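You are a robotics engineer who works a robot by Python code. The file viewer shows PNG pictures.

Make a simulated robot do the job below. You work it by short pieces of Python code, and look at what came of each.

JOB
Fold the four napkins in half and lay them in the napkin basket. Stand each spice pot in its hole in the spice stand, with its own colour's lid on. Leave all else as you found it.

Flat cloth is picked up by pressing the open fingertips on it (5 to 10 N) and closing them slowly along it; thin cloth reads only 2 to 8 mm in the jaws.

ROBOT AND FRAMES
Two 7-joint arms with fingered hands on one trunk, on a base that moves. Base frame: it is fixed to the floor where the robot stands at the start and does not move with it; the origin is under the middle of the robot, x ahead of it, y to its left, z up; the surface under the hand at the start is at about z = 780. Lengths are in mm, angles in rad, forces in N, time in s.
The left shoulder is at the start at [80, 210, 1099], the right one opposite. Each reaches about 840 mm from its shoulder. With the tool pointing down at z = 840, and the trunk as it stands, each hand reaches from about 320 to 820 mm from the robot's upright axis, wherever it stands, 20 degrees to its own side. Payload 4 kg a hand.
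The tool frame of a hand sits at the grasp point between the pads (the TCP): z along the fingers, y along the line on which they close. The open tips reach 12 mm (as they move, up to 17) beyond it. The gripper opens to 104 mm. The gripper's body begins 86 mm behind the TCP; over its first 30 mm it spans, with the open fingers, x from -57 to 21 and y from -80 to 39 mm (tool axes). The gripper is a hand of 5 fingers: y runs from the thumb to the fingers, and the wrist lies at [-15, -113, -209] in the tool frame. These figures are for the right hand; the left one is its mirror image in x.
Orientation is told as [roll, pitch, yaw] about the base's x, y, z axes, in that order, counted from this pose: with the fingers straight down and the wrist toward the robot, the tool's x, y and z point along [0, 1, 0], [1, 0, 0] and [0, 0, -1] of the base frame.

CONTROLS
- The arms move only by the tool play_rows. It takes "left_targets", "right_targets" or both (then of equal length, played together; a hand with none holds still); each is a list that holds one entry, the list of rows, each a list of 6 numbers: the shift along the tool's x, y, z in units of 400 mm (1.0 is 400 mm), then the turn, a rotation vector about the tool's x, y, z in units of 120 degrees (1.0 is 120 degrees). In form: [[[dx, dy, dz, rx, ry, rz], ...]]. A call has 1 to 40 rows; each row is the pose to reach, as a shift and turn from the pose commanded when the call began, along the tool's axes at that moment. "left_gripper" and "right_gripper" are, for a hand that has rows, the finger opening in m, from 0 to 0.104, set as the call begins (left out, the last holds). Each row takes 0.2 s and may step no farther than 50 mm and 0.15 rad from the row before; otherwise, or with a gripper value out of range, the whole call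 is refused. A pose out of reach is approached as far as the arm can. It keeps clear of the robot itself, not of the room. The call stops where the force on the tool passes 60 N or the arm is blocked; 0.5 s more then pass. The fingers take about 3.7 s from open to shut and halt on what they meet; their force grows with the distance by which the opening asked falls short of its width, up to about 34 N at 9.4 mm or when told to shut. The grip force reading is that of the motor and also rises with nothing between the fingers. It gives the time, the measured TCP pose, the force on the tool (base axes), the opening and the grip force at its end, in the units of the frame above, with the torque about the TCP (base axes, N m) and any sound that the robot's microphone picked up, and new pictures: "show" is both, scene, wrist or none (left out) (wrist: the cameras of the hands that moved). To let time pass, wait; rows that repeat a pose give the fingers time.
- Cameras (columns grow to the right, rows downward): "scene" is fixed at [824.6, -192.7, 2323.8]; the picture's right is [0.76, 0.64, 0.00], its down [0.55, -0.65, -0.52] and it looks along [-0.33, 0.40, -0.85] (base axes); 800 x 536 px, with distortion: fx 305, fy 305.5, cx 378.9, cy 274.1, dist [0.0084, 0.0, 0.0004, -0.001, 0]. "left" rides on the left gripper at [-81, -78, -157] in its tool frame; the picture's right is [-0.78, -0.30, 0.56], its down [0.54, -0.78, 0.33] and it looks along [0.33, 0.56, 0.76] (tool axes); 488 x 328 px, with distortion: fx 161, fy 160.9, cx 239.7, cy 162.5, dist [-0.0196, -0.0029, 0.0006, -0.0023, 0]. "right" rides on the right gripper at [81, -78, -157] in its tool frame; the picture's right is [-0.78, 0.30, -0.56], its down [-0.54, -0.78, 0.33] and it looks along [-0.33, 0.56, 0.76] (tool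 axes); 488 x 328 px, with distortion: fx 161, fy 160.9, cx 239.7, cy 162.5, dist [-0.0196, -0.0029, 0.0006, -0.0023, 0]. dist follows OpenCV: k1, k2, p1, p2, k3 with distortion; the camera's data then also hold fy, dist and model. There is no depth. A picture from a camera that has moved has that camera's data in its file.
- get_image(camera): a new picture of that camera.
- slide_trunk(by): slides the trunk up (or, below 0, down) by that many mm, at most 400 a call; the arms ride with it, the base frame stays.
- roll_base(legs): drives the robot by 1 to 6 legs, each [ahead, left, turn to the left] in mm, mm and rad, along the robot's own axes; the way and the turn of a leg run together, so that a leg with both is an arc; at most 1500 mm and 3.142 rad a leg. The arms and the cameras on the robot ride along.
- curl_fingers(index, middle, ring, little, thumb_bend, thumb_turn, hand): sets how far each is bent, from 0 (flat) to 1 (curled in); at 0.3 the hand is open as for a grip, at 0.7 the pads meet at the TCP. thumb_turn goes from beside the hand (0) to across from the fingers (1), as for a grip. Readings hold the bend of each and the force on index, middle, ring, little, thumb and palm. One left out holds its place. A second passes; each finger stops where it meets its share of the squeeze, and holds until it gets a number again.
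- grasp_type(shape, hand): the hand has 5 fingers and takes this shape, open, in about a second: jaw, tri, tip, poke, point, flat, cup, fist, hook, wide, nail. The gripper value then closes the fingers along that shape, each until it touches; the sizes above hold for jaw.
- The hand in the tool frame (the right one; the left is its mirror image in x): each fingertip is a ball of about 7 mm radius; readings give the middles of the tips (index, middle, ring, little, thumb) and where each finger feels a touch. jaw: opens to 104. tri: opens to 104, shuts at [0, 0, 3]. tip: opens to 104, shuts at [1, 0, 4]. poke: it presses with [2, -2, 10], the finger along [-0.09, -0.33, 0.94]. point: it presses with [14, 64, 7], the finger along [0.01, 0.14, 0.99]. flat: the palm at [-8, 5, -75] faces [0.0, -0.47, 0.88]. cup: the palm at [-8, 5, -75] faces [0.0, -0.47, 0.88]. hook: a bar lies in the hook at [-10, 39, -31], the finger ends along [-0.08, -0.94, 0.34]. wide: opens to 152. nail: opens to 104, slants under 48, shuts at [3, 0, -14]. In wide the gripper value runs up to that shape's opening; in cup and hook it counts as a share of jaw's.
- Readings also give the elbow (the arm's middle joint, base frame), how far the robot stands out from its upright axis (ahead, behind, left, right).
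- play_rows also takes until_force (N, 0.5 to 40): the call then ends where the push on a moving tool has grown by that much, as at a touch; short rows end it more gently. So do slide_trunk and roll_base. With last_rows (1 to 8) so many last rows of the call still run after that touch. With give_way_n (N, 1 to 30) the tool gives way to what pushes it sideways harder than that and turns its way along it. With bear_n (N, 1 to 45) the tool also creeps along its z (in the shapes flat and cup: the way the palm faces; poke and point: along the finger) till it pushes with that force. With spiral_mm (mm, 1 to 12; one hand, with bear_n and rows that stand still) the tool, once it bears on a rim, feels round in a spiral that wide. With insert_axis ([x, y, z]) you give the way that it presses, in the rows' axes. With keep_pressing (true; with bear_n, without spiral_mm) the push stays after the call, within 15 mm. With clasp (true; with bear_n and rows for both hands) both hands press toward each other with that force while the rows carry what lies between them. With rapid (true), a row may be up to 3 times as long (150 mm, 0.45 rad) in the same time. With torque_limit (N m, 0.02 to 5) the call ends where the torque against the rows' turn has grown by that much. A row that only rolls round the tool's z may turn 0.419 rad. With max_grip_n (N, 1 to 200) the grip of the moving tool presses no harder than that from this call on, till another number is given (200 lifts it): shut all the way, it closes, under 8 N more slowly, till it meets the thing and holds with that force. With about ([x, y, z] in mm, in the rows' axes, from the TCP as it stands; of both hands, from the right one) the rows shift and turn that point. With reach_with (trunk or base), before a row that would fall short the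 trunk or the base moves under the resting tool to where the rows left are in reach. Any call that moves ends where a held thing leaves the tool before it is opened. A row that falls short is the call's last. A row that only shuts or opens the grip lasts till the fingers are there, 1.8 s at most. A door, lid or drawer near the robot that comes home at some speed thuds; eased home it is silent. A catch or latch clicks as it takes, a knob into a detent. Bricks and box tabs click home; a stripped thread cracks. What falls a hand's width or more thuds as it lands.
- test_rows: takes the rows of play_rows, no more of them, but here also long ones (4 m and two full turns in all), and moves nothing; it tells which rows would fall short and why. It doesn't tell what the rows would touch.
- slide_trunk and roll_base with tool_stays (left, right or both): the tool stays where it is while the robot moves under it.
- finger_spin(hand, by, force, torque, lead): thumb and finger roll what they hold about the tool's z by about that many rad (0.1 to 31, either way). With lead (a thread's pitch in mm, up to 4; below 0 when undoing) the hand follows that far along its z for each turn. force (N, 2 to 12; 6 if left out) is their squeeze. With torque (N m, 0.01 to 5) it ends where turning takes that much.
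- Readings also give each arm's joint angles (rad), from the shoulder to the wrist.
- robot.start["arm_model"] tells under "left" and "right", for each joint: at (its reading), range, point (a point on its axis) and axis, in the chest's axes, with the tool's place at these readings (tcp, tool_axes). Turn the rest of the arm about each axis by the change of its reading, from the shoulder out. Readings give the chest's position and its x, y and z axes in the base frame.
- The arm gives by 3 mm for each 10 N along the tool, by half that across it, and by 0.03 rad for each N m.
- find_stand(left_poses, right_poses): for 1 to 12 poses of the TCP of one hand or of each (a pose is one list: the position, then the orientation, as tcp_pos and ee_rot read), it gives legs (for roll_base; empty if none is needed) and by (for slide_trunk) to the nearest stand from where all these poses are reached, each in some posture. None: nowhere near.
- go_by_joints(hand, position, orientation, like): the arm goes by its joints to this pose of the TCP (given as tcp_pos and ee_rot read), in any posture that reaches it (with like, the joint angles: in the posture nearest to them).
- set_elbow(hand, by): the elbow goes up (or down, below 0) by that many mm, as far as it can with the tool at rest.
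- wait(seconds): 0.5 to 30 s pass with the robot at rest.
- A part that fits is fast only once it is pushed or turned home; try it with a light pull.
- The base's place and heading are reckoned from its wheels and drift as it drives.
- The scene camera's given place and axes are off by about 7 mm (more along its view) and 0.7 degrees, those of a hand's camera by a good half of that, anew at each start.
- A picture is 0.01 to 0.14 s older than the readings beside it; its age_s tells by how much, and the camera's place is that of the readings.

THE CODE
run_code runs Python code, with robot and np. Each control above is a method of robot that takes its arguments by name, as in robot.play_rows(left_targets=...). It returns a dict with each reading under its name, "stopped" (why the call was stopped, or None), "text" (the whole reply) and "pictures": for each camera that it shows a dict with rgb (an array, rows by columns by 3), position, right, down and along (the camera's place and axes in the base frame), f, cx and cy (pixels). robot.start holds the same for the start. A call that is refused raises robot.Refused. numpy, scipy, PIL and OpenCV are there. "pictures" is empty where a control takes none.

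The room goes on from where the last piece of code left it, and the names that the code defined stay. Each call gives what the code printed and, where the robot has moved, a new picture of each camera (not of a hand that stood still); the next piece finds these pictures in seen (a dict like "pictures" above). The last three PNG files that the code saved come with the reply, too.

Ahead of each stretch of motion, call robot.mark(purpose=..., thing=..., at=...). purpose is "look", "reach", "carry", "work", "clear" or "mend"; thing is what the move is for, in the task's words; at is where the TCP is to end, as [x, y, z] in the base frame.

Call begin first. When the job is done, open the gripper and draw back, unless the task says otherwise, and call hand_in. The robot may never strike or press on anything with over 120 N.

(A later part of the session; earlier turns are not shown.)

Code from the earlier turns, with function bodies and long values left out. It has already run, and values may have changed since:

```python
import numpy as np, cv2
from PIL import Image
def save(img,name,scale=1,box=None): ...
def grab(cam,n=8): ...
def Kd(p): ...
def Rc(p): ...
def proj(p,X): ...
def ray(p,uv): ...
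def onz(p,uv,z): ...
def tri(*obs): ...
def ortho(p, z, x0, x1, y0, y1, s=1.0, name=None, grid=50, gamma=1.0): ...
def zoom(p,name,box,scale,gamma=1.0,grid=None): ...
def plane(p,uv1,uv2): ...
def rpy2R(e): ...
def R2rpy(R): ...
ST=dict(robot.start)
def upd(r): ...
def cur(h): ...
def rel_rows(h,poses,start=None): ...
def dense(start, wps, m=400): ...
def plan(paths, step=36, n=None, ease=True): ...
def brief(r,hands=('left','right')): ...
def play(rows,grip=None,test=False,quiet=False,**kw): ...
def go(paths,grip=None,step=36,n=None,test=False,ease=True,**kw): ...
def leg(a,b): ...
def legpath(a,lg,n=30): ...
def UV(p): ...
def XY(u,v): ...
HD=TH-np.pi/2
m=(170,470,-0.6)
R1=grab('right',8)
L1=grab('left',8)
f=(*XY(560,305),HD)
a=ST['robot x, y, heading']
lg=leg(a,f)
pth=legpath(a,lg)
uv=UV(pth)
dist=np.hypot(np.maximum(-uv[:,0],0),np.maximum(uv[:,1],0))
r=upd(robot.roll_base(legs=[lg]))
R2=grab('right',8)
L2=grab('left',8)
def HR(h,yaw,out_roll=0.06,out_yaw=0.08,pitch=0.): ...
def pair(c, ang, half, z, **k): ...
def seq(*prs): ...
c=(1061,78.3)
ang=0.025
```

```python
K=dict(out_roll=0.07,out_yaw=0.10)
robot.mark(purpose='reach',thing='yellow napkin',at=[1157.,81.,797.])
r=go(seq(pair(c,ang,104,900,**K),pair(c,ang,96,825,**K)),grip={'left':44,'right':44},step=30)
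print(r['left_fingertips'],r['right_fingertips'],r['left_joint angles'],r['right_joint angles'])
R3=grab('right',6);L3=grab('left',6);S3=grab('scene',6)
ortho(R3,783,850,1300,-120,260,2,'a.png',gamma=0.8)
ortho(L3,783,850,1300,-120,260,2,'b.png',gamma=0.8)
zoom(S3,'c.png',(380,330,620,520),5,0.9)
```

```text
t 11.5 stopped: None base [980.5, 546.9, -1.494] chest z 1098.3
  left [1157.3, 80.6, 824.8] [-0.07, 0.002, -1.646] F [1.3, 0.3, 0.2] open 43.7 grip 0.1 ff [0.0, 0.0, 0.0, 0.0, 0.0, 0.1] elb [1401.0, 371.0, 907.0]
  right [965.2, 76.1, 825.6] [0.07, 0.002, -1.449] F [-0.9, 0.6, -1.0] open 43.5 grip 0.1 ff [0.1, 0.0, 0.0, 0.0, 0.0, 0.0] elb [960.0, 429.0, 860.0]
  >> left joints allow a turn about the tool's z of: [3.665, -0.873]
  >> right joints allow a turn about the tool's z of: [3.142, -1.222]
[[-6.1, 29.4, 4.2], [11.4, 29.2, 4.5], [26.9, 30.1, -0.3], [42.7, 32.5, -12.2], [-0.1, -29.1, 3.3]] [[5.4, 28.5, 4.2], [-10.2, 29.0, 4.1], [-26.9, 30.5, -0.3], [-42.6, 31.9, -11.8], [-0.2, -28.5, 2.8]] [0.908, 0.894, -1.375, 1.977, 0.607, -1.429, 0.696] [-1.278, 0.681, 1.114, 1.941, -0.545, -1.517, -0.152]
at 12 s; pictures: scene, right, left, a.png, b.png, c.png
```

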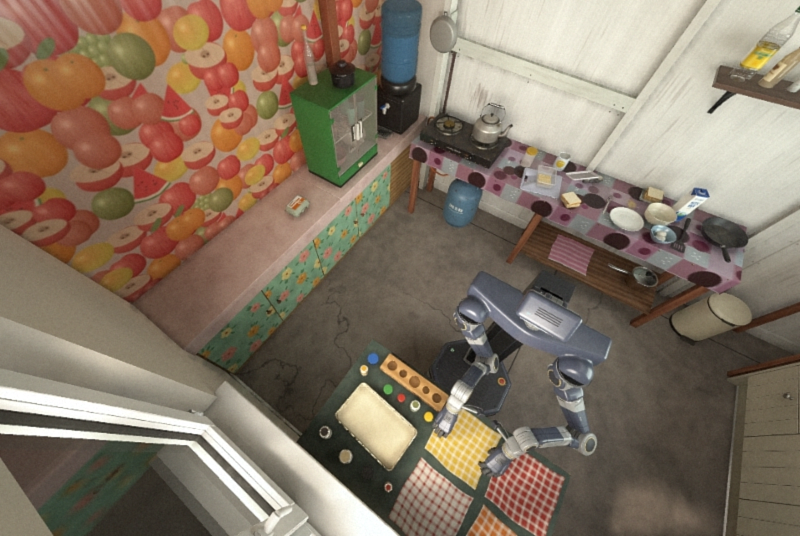

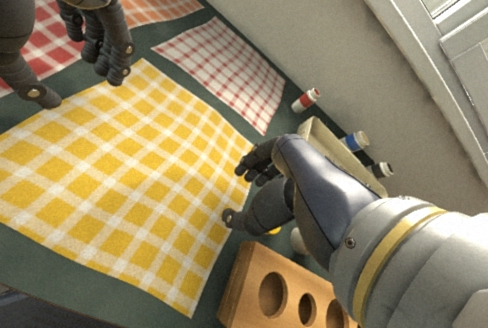

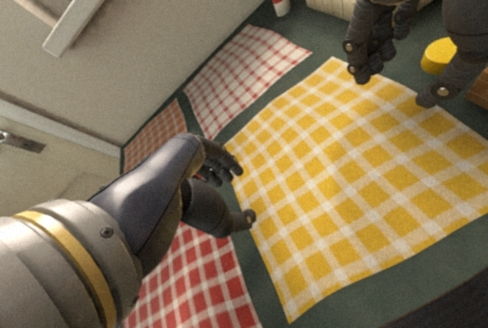

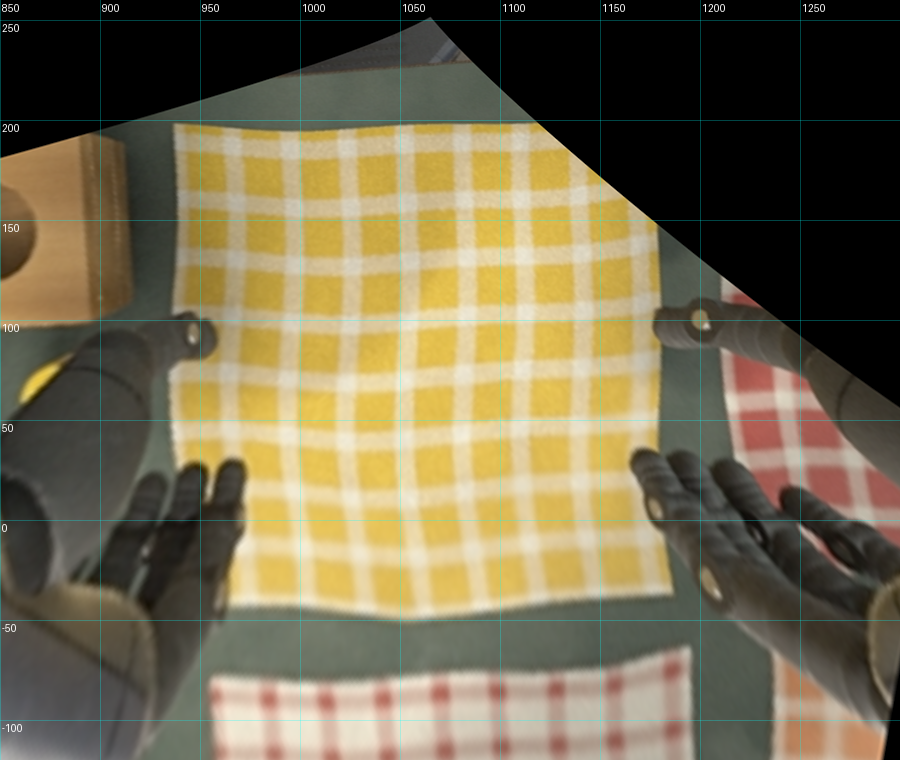

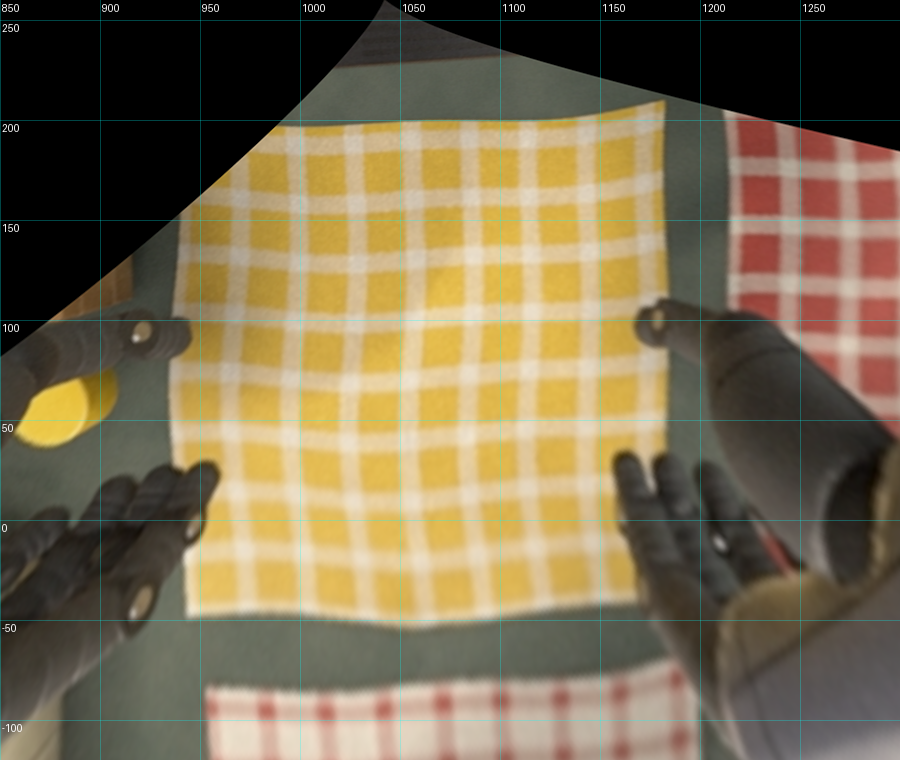

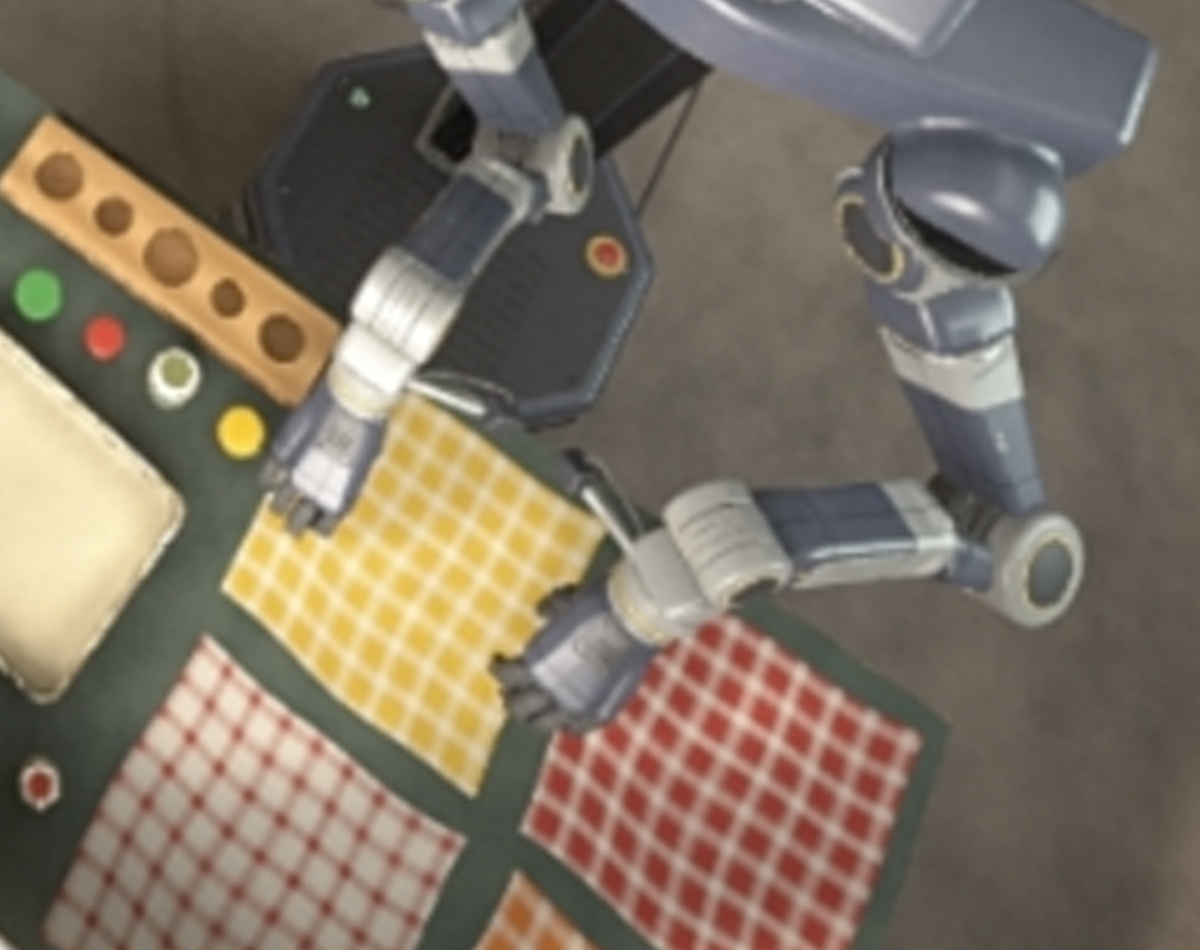

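```python
c=(1061,78.3);ang=0.032
r=go(seq(pair(c,ang,96,799,**K)),n=3,until_force=6)
def hold(hands,n): return {h:[cur(h)]*n for h in hands}
BOTH=('left','right')
r=play(hold(BOTH,5),bear_n=7)
```

```text
t 13.1 stopped: None base [980.5, 546.9, -1.494] chest z 1099.1
  left [1157.3, 81.2, 799.5] [-0.07, 0.002, -1.639] F [0.6, 0.4, 1.4] open 43.7 grip 0.0 ff [0.0, 0.1, 0.0, 0.1, 0.1, 0.0] elb [1396.0, 386.0, 895.0]
  right [964.8, 75.9, 798.5] [0.068, 0.004, -1.44] F [-0.9, 0.5, -0.5] open 43.5 grip 0.0 ff [0.0, 0.0, 0.0, 0.0, 0.1, 0.0] elb [945.0, 440.0, 849.0]
  >> left joints allow a turn about the tool's z of: [3.665, -0.873]
  >> right joints allow a turn about the tool's z of: [3.142, -1.396]
t 14.3 stopped: None base [980.5, 546.9, -1.494] chest z 1099.2
  left [1156.2, 82.1, 793.6] [-0.07, 0.002, -1.639] F [0.1, 1.0, 2.9] open 43.7 grip 0.0 ff [0.1, 0.0, 0.1, 0.0, 0.1, 0.0] elb [1394.0, 389.0, 893.0]
  right [964.8, 74.8, 792.8] [0.066, -0.007, -1.435] F [-1.7, -0.9, 6.7] open 44.0 grip 0.1 ff [0.0, 0.0, 0.0, 0.0, 0.0, 0.0] elb [939.0, 442.9, 846.0]
  >> left_mean force: [0.56, 0.61, 2.16]
  >> right_mean force: [-1.29, -0.07, 3.56]
  >> left joints allow a turn about the tool's z of: [3.665, -2.094]
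  >> right joints allow a turn about the tool's z of: [3.142, -1.396]
at 14 s; pictures: scene, right, left
```

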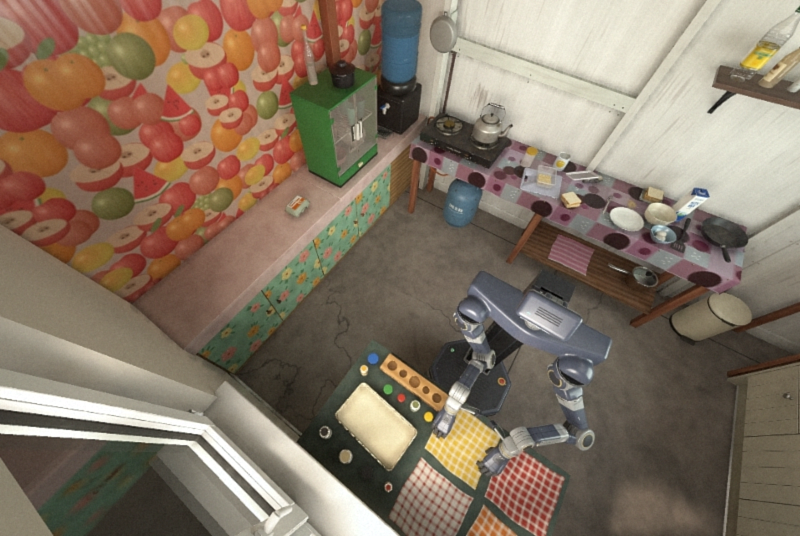

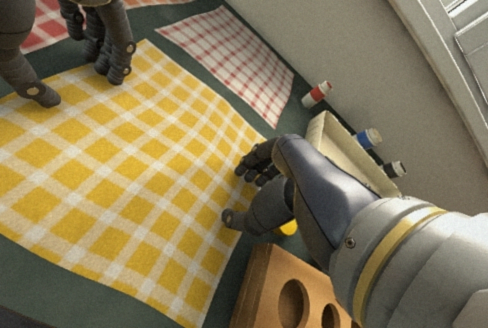

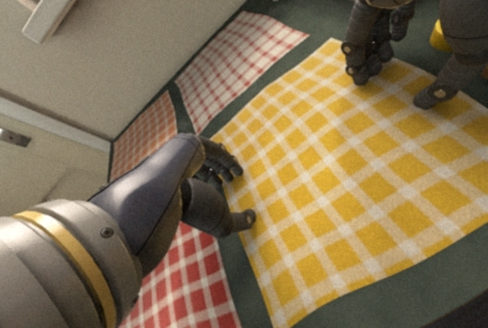

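```python
r=play(hold(BOTH,4),bear_n=7.5)
print(r['left_fingertips'],r['right_fingertips'])
robot.mark(purpose='work',thing='pinch the yellow napkin on its middle line',at=[1157.,81.,793.])
r=play(hold(BOTH,9),grip={'left':0,'right':0},bear_n=7.5)
print(r['left_fingertips'],r['right_fingertips'])
def two(name='a.png',s=2.0,g=0.9,n=3):
    a=grab('left',n);b=grab('right',n)
    A=zoom(a,None,(0,0,488,328),s,g);B=zoom(b,None,(0,0,488,328),s,g)
    I=Image.new('RGB',(A.width*2,A.height));I.paste(A,(0,0));I.paste(B,(A.width,0));I.save(name); return a,b
a_,b_=two()
```

```text
t 15.6 stopped: None base [980.5, 546.9, -1.494] chest z 1099.2
  left [1156.1, 81.3, 793.1] [-0.07, -0.01, -1.639] F [-0.9, 1.3, 7.3] open 43.4 grip 0.1 ff [0.1, 0.0, 0.0, 0.1, 0.0, 0.0] elb [1393.0, 390.0, 891.0]
  right [964.9, 74.5, 792.9] [0.065, -0.01, -1.435] F [-1.4, -0.6, 7.8] open 43.8 grip 0.1 ff [0.0, 0.0, 0.0, 0.0, 0.1, 0.1] elb [939.0, 443.0, 845.0]
  >> left_mean force: [-0.01, 0.95, 5.9]
  >> right_mean force: [-1.59, -1.02, 7.34]
  >> left joints allow a turn about the tool's z of: [3.665, -2.094]
  >> right joints allow a turn about the tool's z of: [3.142, -1.396]
[[-6.1, 29.4, 4.2], [11.0, 28.0, 4.1], [26.9, 30.1, -0.3], [42.7, 32.5, -12.2], [0.1, -30.2, 2.6]] [[5.4, 28.5, 4.2], [-10.7, 27.8, 4.4], [-26.9, 30.5, -0.3], [-42.6, 31.9, -11.8], [0.1, -29.4, 2.9]]
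t 18.3 stopped: stopped in row 2 (left hand): the held thing left the tool; the commanded pose is now the measured one base [980.5, 546.9, -1.494] chest z 1099.1
  left [1156.1, 80.5, 792.3] [-0.07, -0.009, -1.639] F [-0.5, 0.7, 4.2] open 4.2 grip 0.1 ff [0.1, 0.0, 0.0, 0.0, 0.1, 0.0] elb [1393.0, 390.0, 891.0]
  right [965.1, 73.6, 792.6] [0.061, -0.01, -1.431] F [-1.5, 0.5, 2.6] open 3.1 grip 0.1 ff [0.0, 0.0, 0.1, 0.1, 0.0, 0.1] elb [939.0, 443.0, 845.0]
  >> left_mean force: [-0.92, -0.89, 4.61]
  >> right_mean force: [-2.01, -2.31, 4.66]
  >> left joints allow a turn about the tool's z of: [3.665, -2.094]
  >> right joints allow a turn about the tool's z of: [3.142, -1.396]
  >> stopped in row 2 (left hand): the held thing left the tool; the commanded pose is now the measured one
[[-5.9, -3.0, 2.9], [10.4, 17.9, 3.7], [28.5, 5.7, 0.5], [43.3, 6.7, -12.2], [4.9, 0.1, 0.2]] [[6.1, -2.5, 3.1], [-11.2, 17.3, 3.1], [-28.2, 8.8, 0.6], [-42.9, 4.7, -11.7], [-3.3, -6.9, 2.2]]
at 18 s; pictures: scene, right, left, a.png
```

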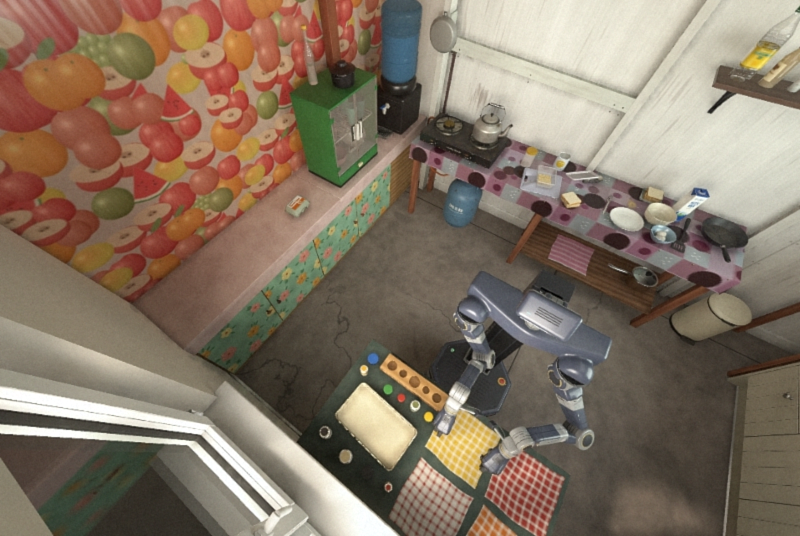

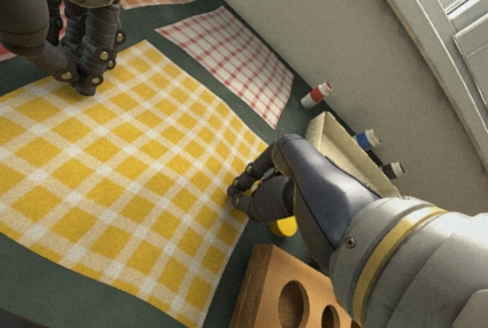

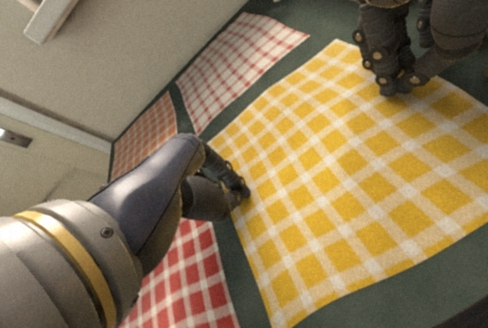

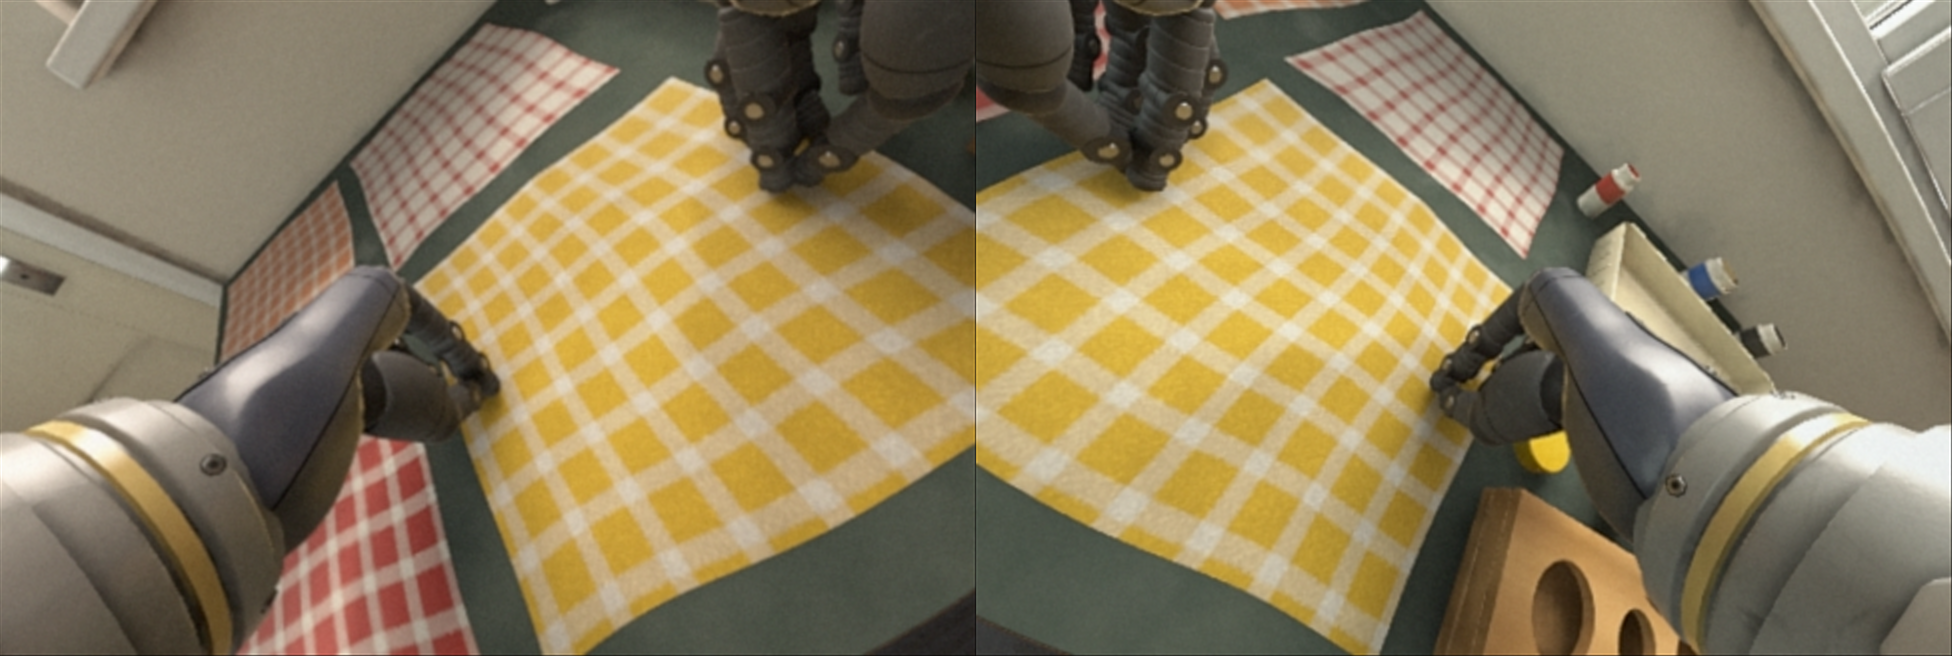

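```python
ortho(b_,781,850,1300,-120,260,2,'a.png',gamma=0.8)
ortho(a_,781,850,1300,-120,260,2,'b.png',gamma=0.8)
A=zoom(a_,None,(330,20,470,130),6,0.6);B=zoom(b_,None,(20,20,160,130),6,0.6)
I=Image.new('RGB',(A.width*2,A.height));I.paste(A,(0,0));I.paste(B,(A.width,0));I.save('c.png')
print(r['text'])
```

```text
time_s: 18.3
left_tcp_pos: [1156.1, 80.5, 792.3]
left_ee_rot: [-0.07, -0.009, -1.639]
left_ft_force: [-0.5, 0.7, 4.2]
left_mean force: [-0.92, -0.89, 4.61]
left_wrist_torque: [-0.06, 0.05, 0.02]
left_opening: 4.2
left_gripper_force: 0.1
left_shape: jaw
left_bend: [0.72, 0.63, 0.71, 0.71, 0.73, 1.0]
left_finger forces: [0.1, 0.0, 0.0, 0.0, 0.1, 0.0]
left_fingertips: [[-5.9, -3.0, 2.9], [10.4, 17.9, 3.7], [28.5, 5.7, 0.5], [43.3, 6.7, -12.2], [4.9, 0.1, 0.2]]
left_joint angles: [0.96, 0.812, -1.468, 1.946, 0.51, -1.342, 0.681]
left_elbow: [1393.0, 390.0, 891.0]
right_tcp_pos: [965.1, 73.6, 792.6]
right_ee_rot: [0.061, -0.01, -1.431]
right_ft_force: [-1.5, 0.5, 2.6]
right_mean force: [-2.01, -2.31, 4.66]
right_wrist_torque: [-0.4, -0.27, 0.17]
right_opening: 3.1
right_gripper_force: 0.1
right_shape: jaw
right_bend: [0.71, 0.63, 0.69, 0.71, 0.69, 1.0]
right_finger forces: [0.0, 0.0, 0.1, 0.1, 0.0, 0.1]
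right_fingertips: [[6.1, -2.5, 3.1], [-11.2, 17.3, 3.1], [-28.2, 8.8, 0.6], [-42.9, 4.7, -11.7], [-3.3, -6.9, 2.2]]
right_joint angles: [-1.332, 0.586, 1.182, 1.901, -0.468, -1.415, -0.119]
right_elbow: [939.0, 443.0, 845.0]
left joints allow a turn about the tool's z of: [3.665, -2.094]
right joints allow a turn about the tool's z of: [3.142, -1.396]
trunk travel left (down, up): [-474.0, 366.0]
robot x, y, heading: [980.5, 546.9, -1.494]
stands out: [540.0, 270.0, 470.0, 290.0]
chest position: [982.5, 544.6, 1099.1]
chest axes: [[0.0778, -0.997, -0.0015], [0.997, 0.0778, -0.0008], [0.0009, -0.0015, 1.0]]
stopped in row 2 (left hand): the held thing left the tool; the commanded pose is now the measured one
at 18 s; pictures: a.png, b.png, c.png
```

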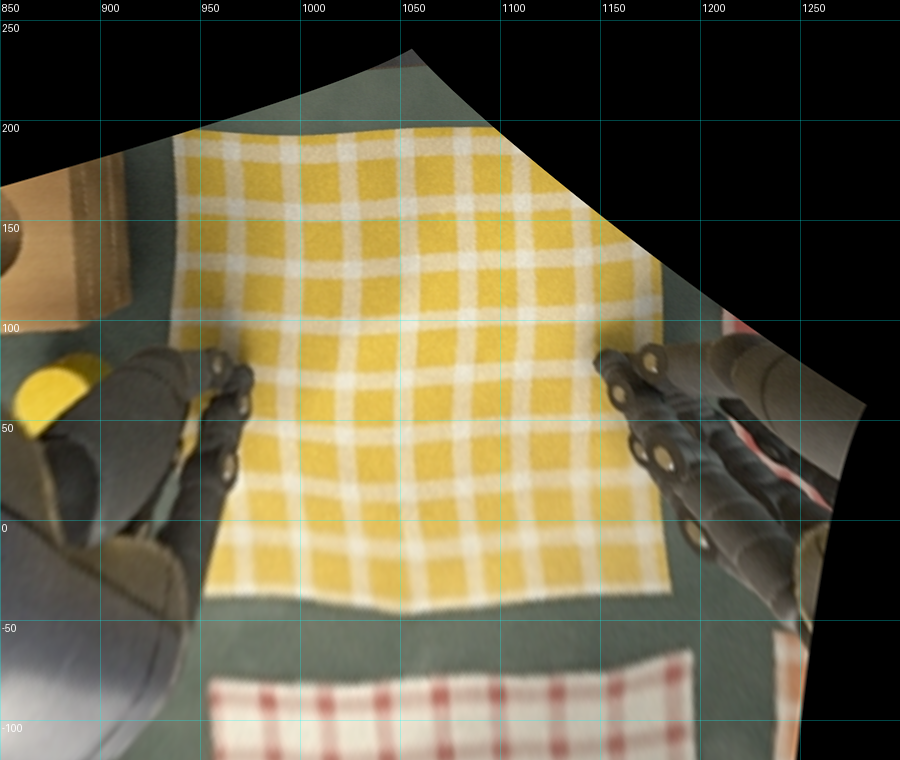

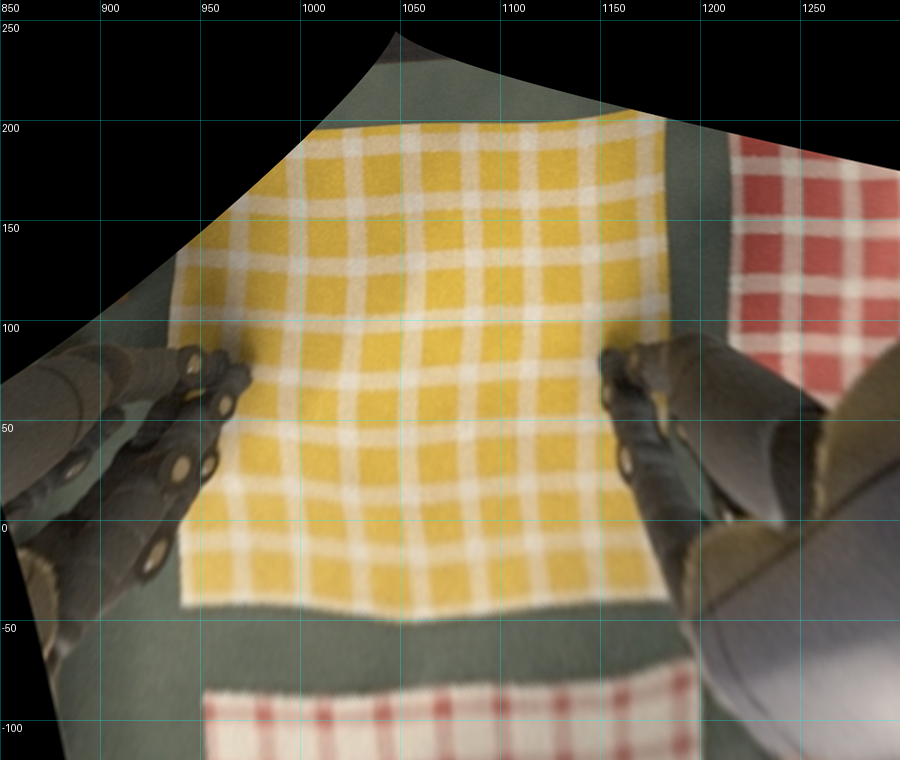

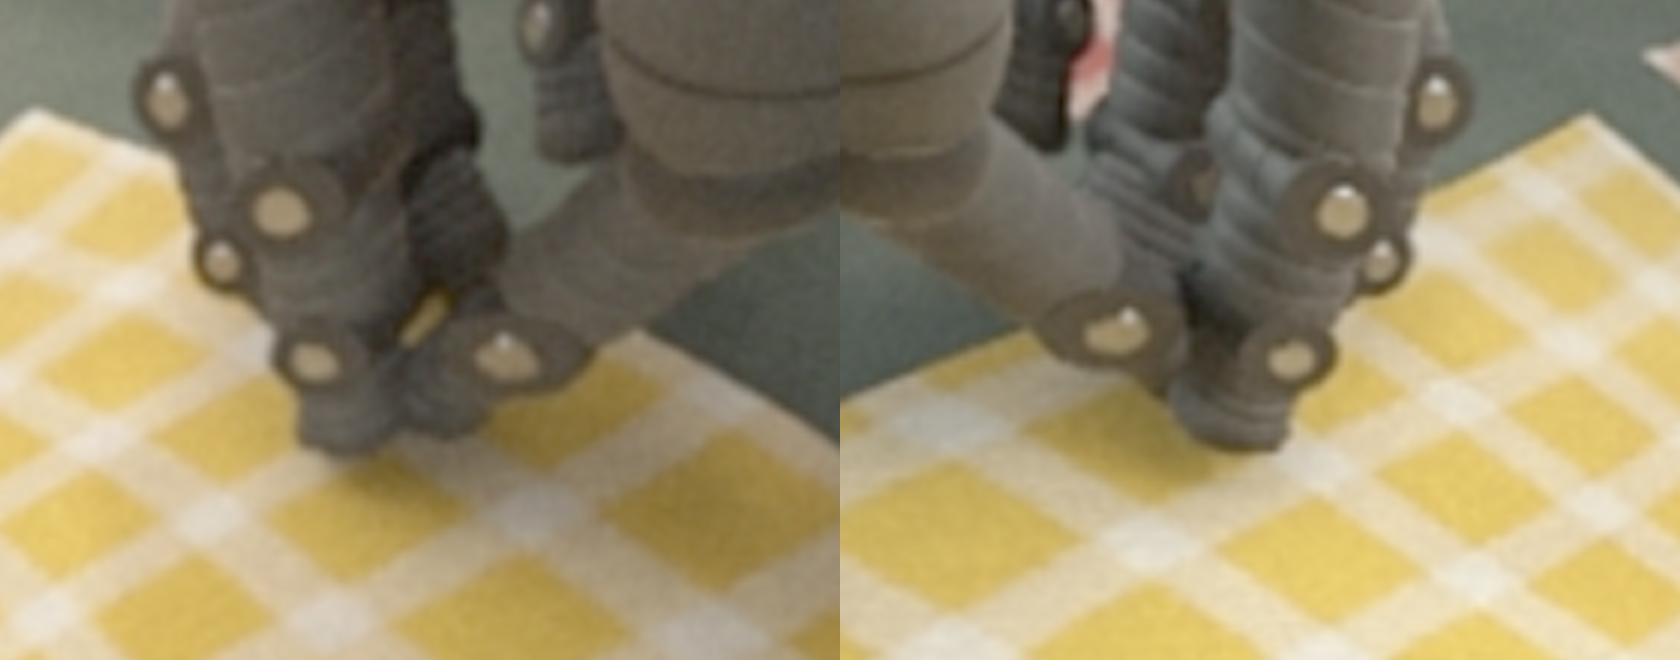

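```python
robot.mark(purpose='work',thing='lift the yellow napkin by its middle line',at=[1157.,81.,823.])
def up(hands,dz): return {h:[(cur(h)[0]+[0,0,dz],cur(h)[1])] for h in hands}
r=go(up(BOTH,30),n=5)
print(r['left_fingertips'],r['right_fingertips'])
a_,b_=two()
```

```text
t 19.8 stopped: None base [980.5, 546.9, -1.494] chest z 1099.1
  left [1155.9, 80.3, 821.2] [-0.071, -0.005, -1.639] F [0.1, 1.5, -1.0] open 0.0 grip 3.4 ff [0.0, 0.1, 0.1, 0.0, 0.0, 0.0] elb [1397.0, 375.0, 902.0]
  right [965.4, 73.7, 820.9] [0.063, -0.007, -1.433] F [-0.5, 1.0, -0.6] open 0.0 grip 2.5 ff [0.0, 0.0, 0.0, 0.1, 0.0, 0.0] elb [955.0, 430.0, 857.0]
  >> left joints allow a turn about the tool's z of: [3.665, -0.873]
  >> right joints allow a turn about the tool's z of: [3.142, -1.222]
[[-7.2, -1.2, 3.6], [11.1, 10.4, 5.1], [27.8, 4.1, 1.1], [43.6, 5.6, -12.0], [4.0, 1.9, 0.9]] [[7.1, -0.6, 1.1], [-12.0, 13.6, 4.1], [-27.6, 6.7, -0.2], [-41.7, 6.2, -13.3], [-4.0, 4.6, -0.4]]
at 20 s; pictures: scene, right, left, a.png
```

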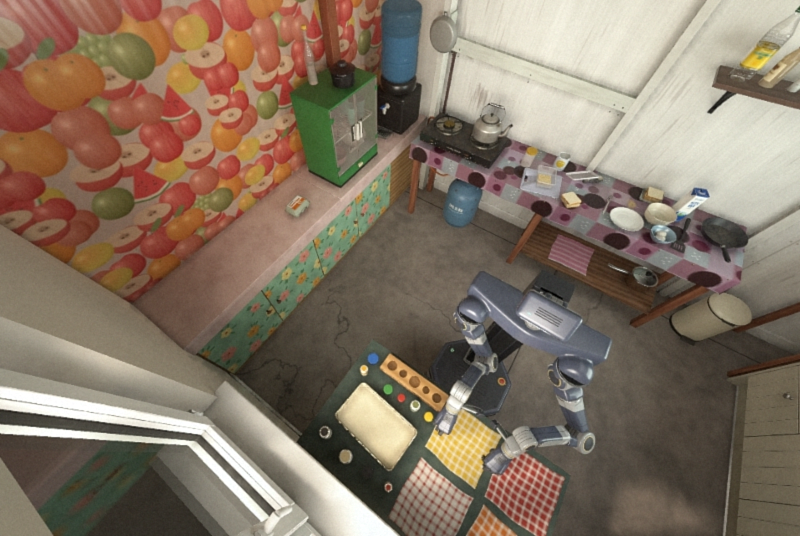

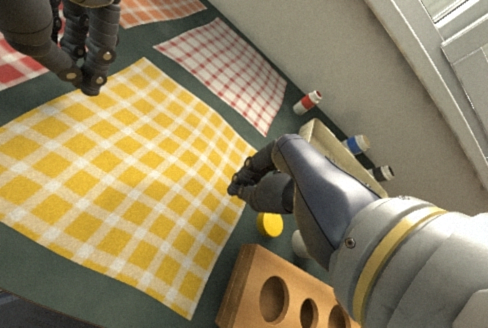

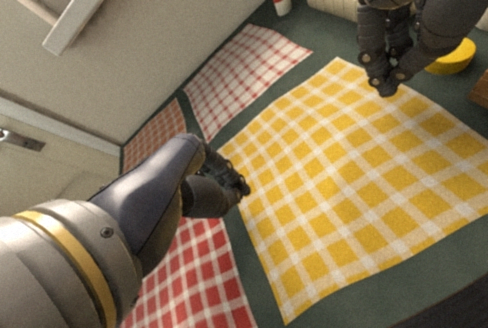

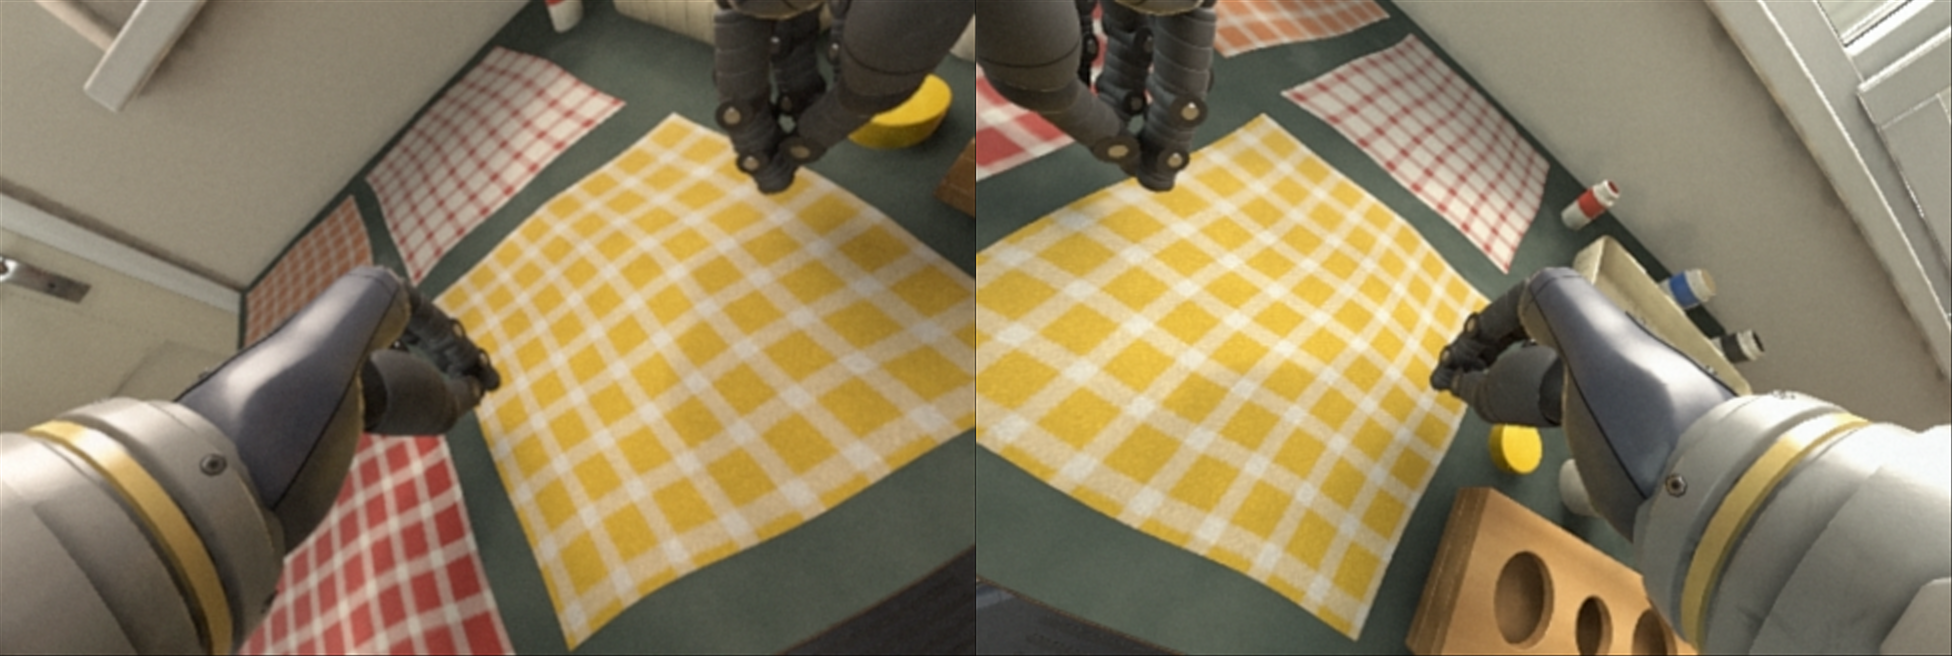

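```python
robot.mark(purpose='mend',thing='pinch the yellow napkin again',at=[1157.,82.,793.])
K=dict(out_roll=0.0,out_yaw=0.10,pitch=-0.008)
c=(1061,79.5);ang=0.025
r=go(seq(pair(c,ang,96,797,**K)),n=13,grip={'left':80,'right':80})
print(r['left_fingertips'],r['right_fingertips'])
r=play(hold(BOTH,8),bear_n=8)
print(r['left_fingertips'],r['right_fingertips'],r['left_wrist_torque'],r['right_wrist_torque'])
```

```text
t 22.8 stopped: None base [980.5, 546.9, -1.494] chest z 1098.4
  left [1157.6, 82.0, 797.4] [0.005, -0.01, -1.646] F [0.4, -0.1, 1.1] open 80.4 grip 0.0 ff [0.0, 0.1, 0.0, 0.0, 0.1, 0.0] elb [1395.0, 377.0, 899.0]
  right [964.5, 77.2, 797.1] [0.003, -0.009, -1.447] F [-0.1, 0.4, 0.6] open 80.6 grip 0.1 ff [0.0, 0.1, 0.1, 0.0, 0.1, 0.1] elb [937.0, 445.0, 843.0]
  >> left joints allow a turn about the tool's z of: [3.665, -0.873]
  >> right joints allow a turn about the tool's z of: [3.142, -1.396]
[[-6.9, 47.2, 3.6], [10.9, 47.4, 4.3], [26.9, 46.7, 0.3], [42.6, 47.8, -14.4], [0.3, -47.7, 3.1]] [[6.1, 47.5, 4.1], [-11.1, 46.8, 4.8], [-27.2, 47.9, 1.5], [-42.8, 48.2, -15.3], [-0.4, -47.2, 2.4]]
t 24.9 stopped: None base [980.5, 547.0, -1.494] chest z 1098.5
  left [1157.4, 83.8, 792.6] [0.005, -0.007, -1.646] F [1.3, 3.3, 8.6] open 76.7 grip 5.1 ff [0.0, 0.0, 0.0, 0.0, 0.1, 0.0] elb [1394.0, 380.0, 896.0]
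  right [965.2, 77.3, 792.1] [0.003, -0.014, -1.447] F [-2.0, -0.2, 9.2] open 79.8 grip 0.0 ff [0.0, 0.1, 0.0, 0.0, 0.0, 0.1] elb [934.0, 446.0, 841.0]
  >> left_mean force: [0.39, 0.86, 5.79]
  >> right_mean force: [-1.47, -0.03, 6.24]
  >> left joints allow a turn about the tool's z of: [3.665, -0.873]
  >> right joints allow a turn about the tool's z of: [3.142, -1.396]
[[-6.4, 42.7, 4.8], [11.7, 42.0, 4.5], [26.6, 41.8, 0.1], [41.2, 42.0, -11.1], [-0.7, -41.6, 4.6]] [[6.1, 47.5, 4.1], [-11.1, 46.8, 4.8], [-27.2, 47.9, 1.5], [-42.8, 48.2, -15.3], [-0.4, -47.2, 2.4]] [0.31, 0.11, 0.15] [0.0, -0.27, 0.03]
at 25 s; pictures: scene, right, left
```

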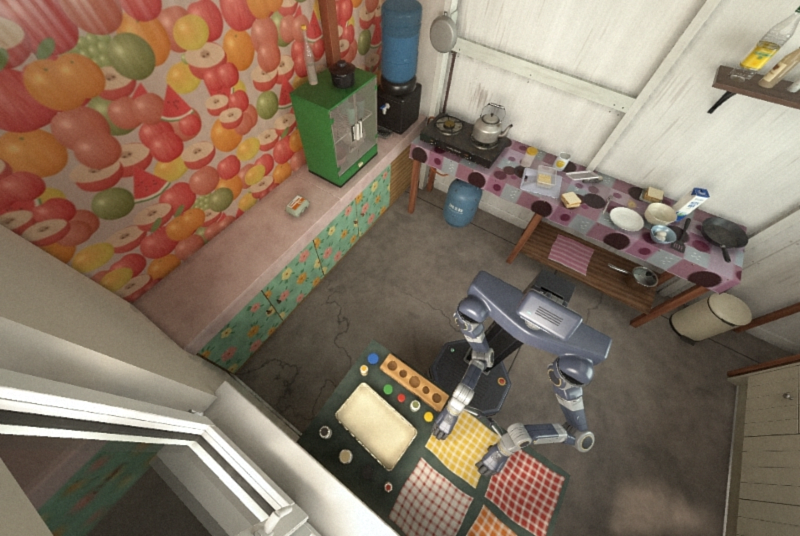

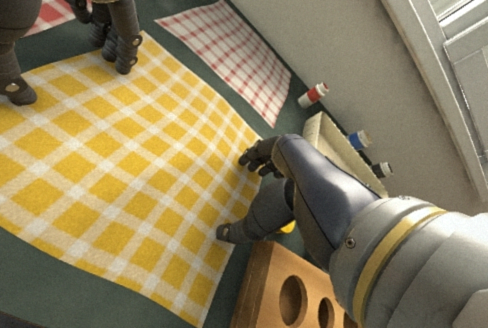

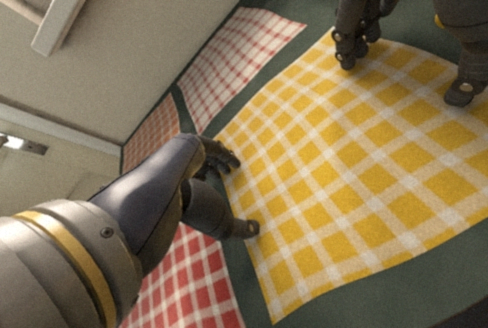

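```python
robot.mark(purpose='work',thing='pinch the yellow napkin on its middle line',at=[1157.,82.,793.])
for g in (70,60,50):
    r=play(hold(BOTH,1),grip={'left':g,'right':g},bear_n=7)
    print(r['left_fingertips'],r['right_fingertips'])
a_,b_=two()
```

```text
t 26.1 stopped: None base [980.5, 546.9, -1.494] chest z 1098.4
  left [1157.1, 82.2, 792.6] [0.004, -0.007, -1.646] F [0.9, 2.6, 6.9] open 53.8 grip 1.5 ff [0.0, 0.0, 0.0, 0.1, 0.3, 0.0] elb [1394.0, 379.0, 896.0]
  right [965.6, 75.9, 791.2] [0.005, -0.016, -1.447] F [0.6, -2.0, 4.3] open 38.6 grip 6.9 ff [0.3, 0.0, 0.1, 0.0, 0.0, 0.0] elb [933.0, 446.0, 841.0]
  >> left_touch: [-, -, -, -, [-4.9, -39.9, 11.7]]
  >> left joints allow a turn about the tool's z of: [3.665, -0.873]
  >> right joints allow a turn about the tool's z of: [3.142, -1.396]
[[-5.5, 32.0, 3.2], [10.8, 32.9, 3.7], [27.4, 30.1, -0.2], [42.9, 30.8, -12.0], [-0.6, -35.3, 3.6]] [[4.6, 25.9, 2.5], [-10.8, 31.2, 2.8], [-28.8, 32.4, 0.5], [-41.5, 32.2, -12.0], [1.4, -10.1, -0.5]]
t 27.8 stopped: None base [980.5, 546.9, -1.494] chest z 1098.5
  left [1157.3, 82.0, 792.5] [0.005, -0.012, -1.646] F [0.8, -1.1, 4.1] open 60.8 grip 0.1 ff [0.1, 0.0, 0.0, 0.1, 0.0, 0.1] elb [1394.0, 380.0, 896.0]
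  right [965.3, 78.4, 792.5] [0.005, -0.002, -1.447] F [-1.0, 6.8, 6.9] open 57.3 grip 17.7 ff [0.1, 0.0, 0.0, 0.0, 0.1, 0.0] elb [935.0, 445.0, 842.0]
  >> left joints allow a turn about the tool's z of: [3.665, -0.873]
  >> right joints allow a turn about the tool's z of: [3.142, -1.396]
[[-5.9, 37.2, 4.0], [10.6, 38.8, 3.2], [28.1, 36.7, 0.3], [42.3, 40.0, -12.0], [-0.5, -38.1, 2.9]] [[6.3, 30.7, 4.1], [-11.0, 35.8, 2.9], [-28.3, 34.8, 0.0], [-43.1, 35.4, -11.0], [0.5, -38.6, 3.0]]
t 29.3 stopped: None base [980.5, 546.8, -1.494] chest z 1098.4
  left [1157.9, 80.6, 790.4] [0.005, -0.01, -1.646] F [0.7, -0.5, 2.9] open 28.8 grip 7.7 ff [0.1, 0.0, 0.0, 0.0, 0.0, 0.1] elb [1393.0, 380.0, 895.0]
  right [965.5, 74.9, 793.4] [0.005, -0.007, -1.447] F [-0.3, -3.3, 7.2] open 53.8 grip 6.4 ff [0.0, 0.0, 0.0, 0.0, 0.1, 0.0] elb [936.0, 444.0, 843.0]
  >> left joints allow a turn about the tool's z of: [3.665, -0.873]
  >> right joints allow a turn about the tool's z of: [3.142, -1.396]
[[-5.9, 12.9, 0.7], [10.6, 20.8, 1.0], [27.8, 21.4, 0.5], [43.1, 24.6, -12.4], [-3.0, -1.0, -4.7]] [[5.8, 32.1, 4.6], [-10.4, 31.5, 4.1], [-27.5, 32.1, -0.4], [-41.8, 35.9, -13.0], [0.4, -36.5, 3.6]]
at 31 s; pictures: scene, right, left, a.png
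```

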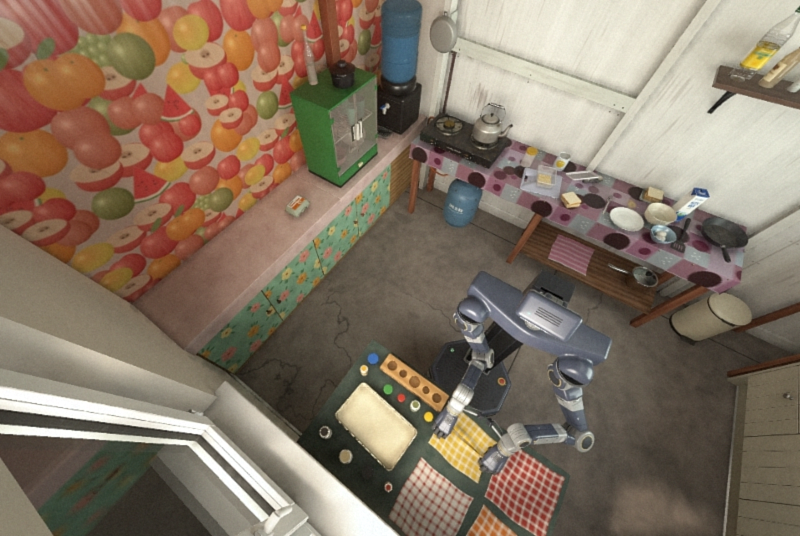

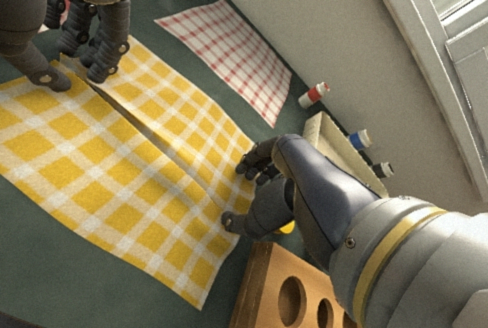

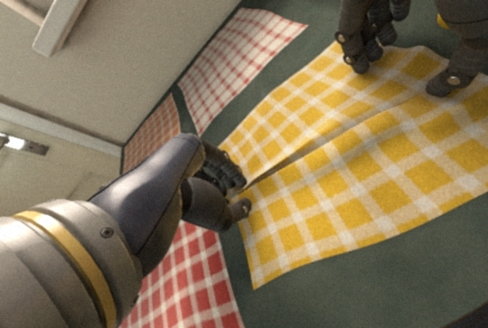

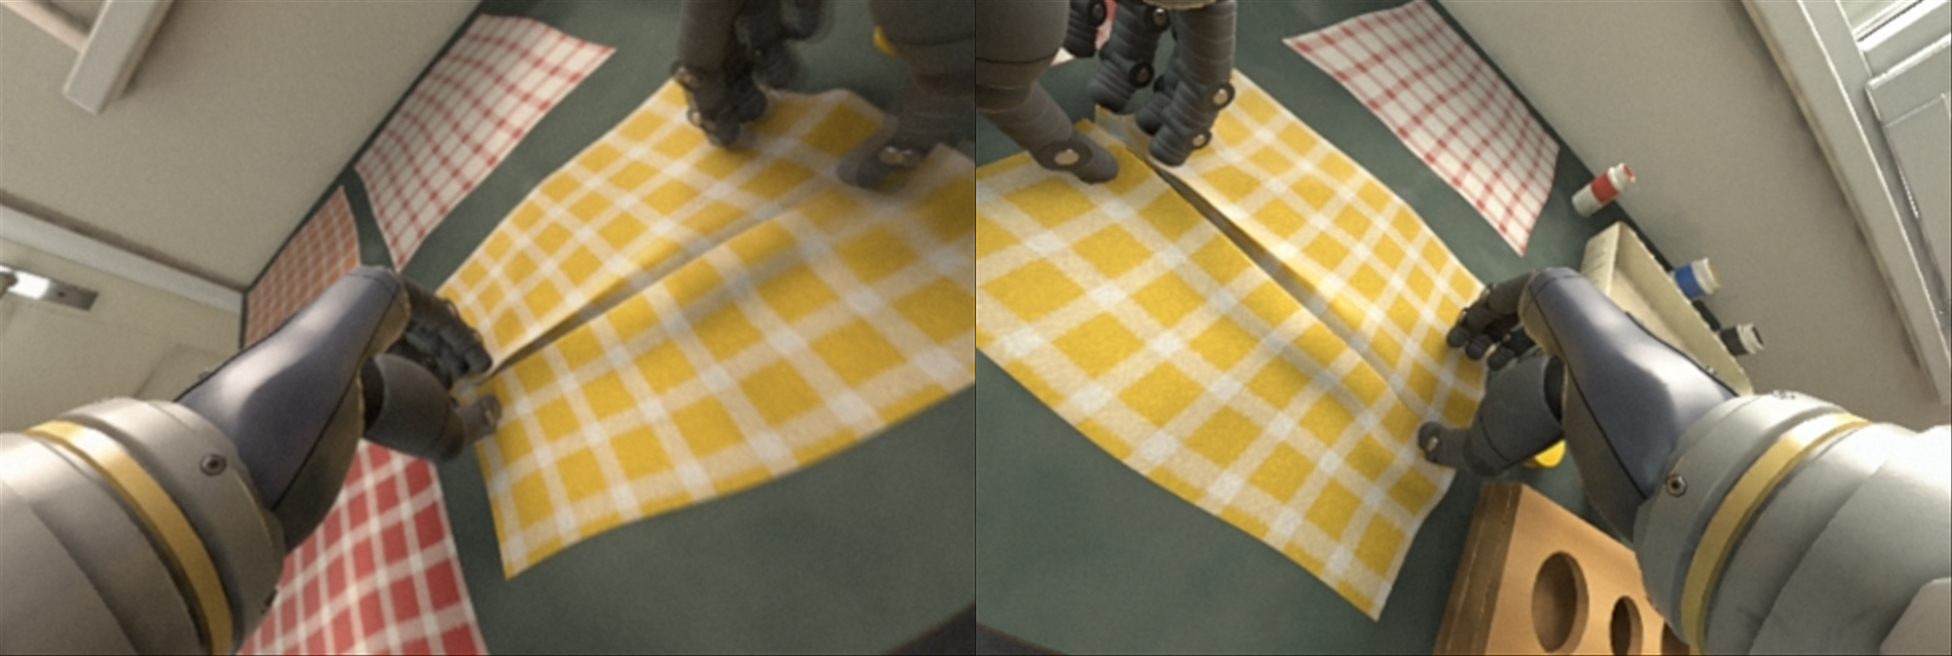

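```python
r=play(hold(BOTH,1),grip={'left':0,'right':0},bear_n=7)
print(r['left_fingertips'],r['right_fingertips'])
a_,b_=two(n=1)
```

```text
t 34.2 stopped: stopped in row 1 (right hand): the held thing left the tool; the commanded pose is now the measured one base [980.5, 546.9, -1.494] chest z 1098.4
  left [1158.1, 82.1, 795.1] [0.003, -0.017, -1.644] F [0.9, 1.4, 2.8] open 0.0 grip 34.2 ff [0.0, 0.0, 0.0, 0.0, 0.0, 0.0] elb [1394.0, 381.0, 895.0]
  right [964.7, 77.9, 793.2] [0.004, -0.01, -1.447] F [-1.8, 2.7, 6.7] open 0.0 grip 0.1 ff [0.1, 0.0, 0.0, 0.0, 0.1, 0.0] elb [934.0, 446.0, 841.0]
  >> left joints allow a turn about the tool's z of: [3.665, -0.873]
  >> right joints allow a turn about the tool's z of: [3.142, -1.396]
  >> stopped in row 1 (right hand): the held thing left the tool; the commanded pose is now the measured one
[[-6.7, 9.8, 6.1], [9.4, 5.6, 2.5], [27.2, -0.4, -0.4], [41.8, 1.8, -12.8], [-2.0, -3.4, 1.1]] [[5.9, -0.1, 3.1], [-10.8, -0.2, 4.2], [-27.6, -0.1, 0.0], [-42.8, 2.0, -12.5], [-2.4, -9.9, 4.0]]
at 34 s; pictures: scene, right, left, a.png
```

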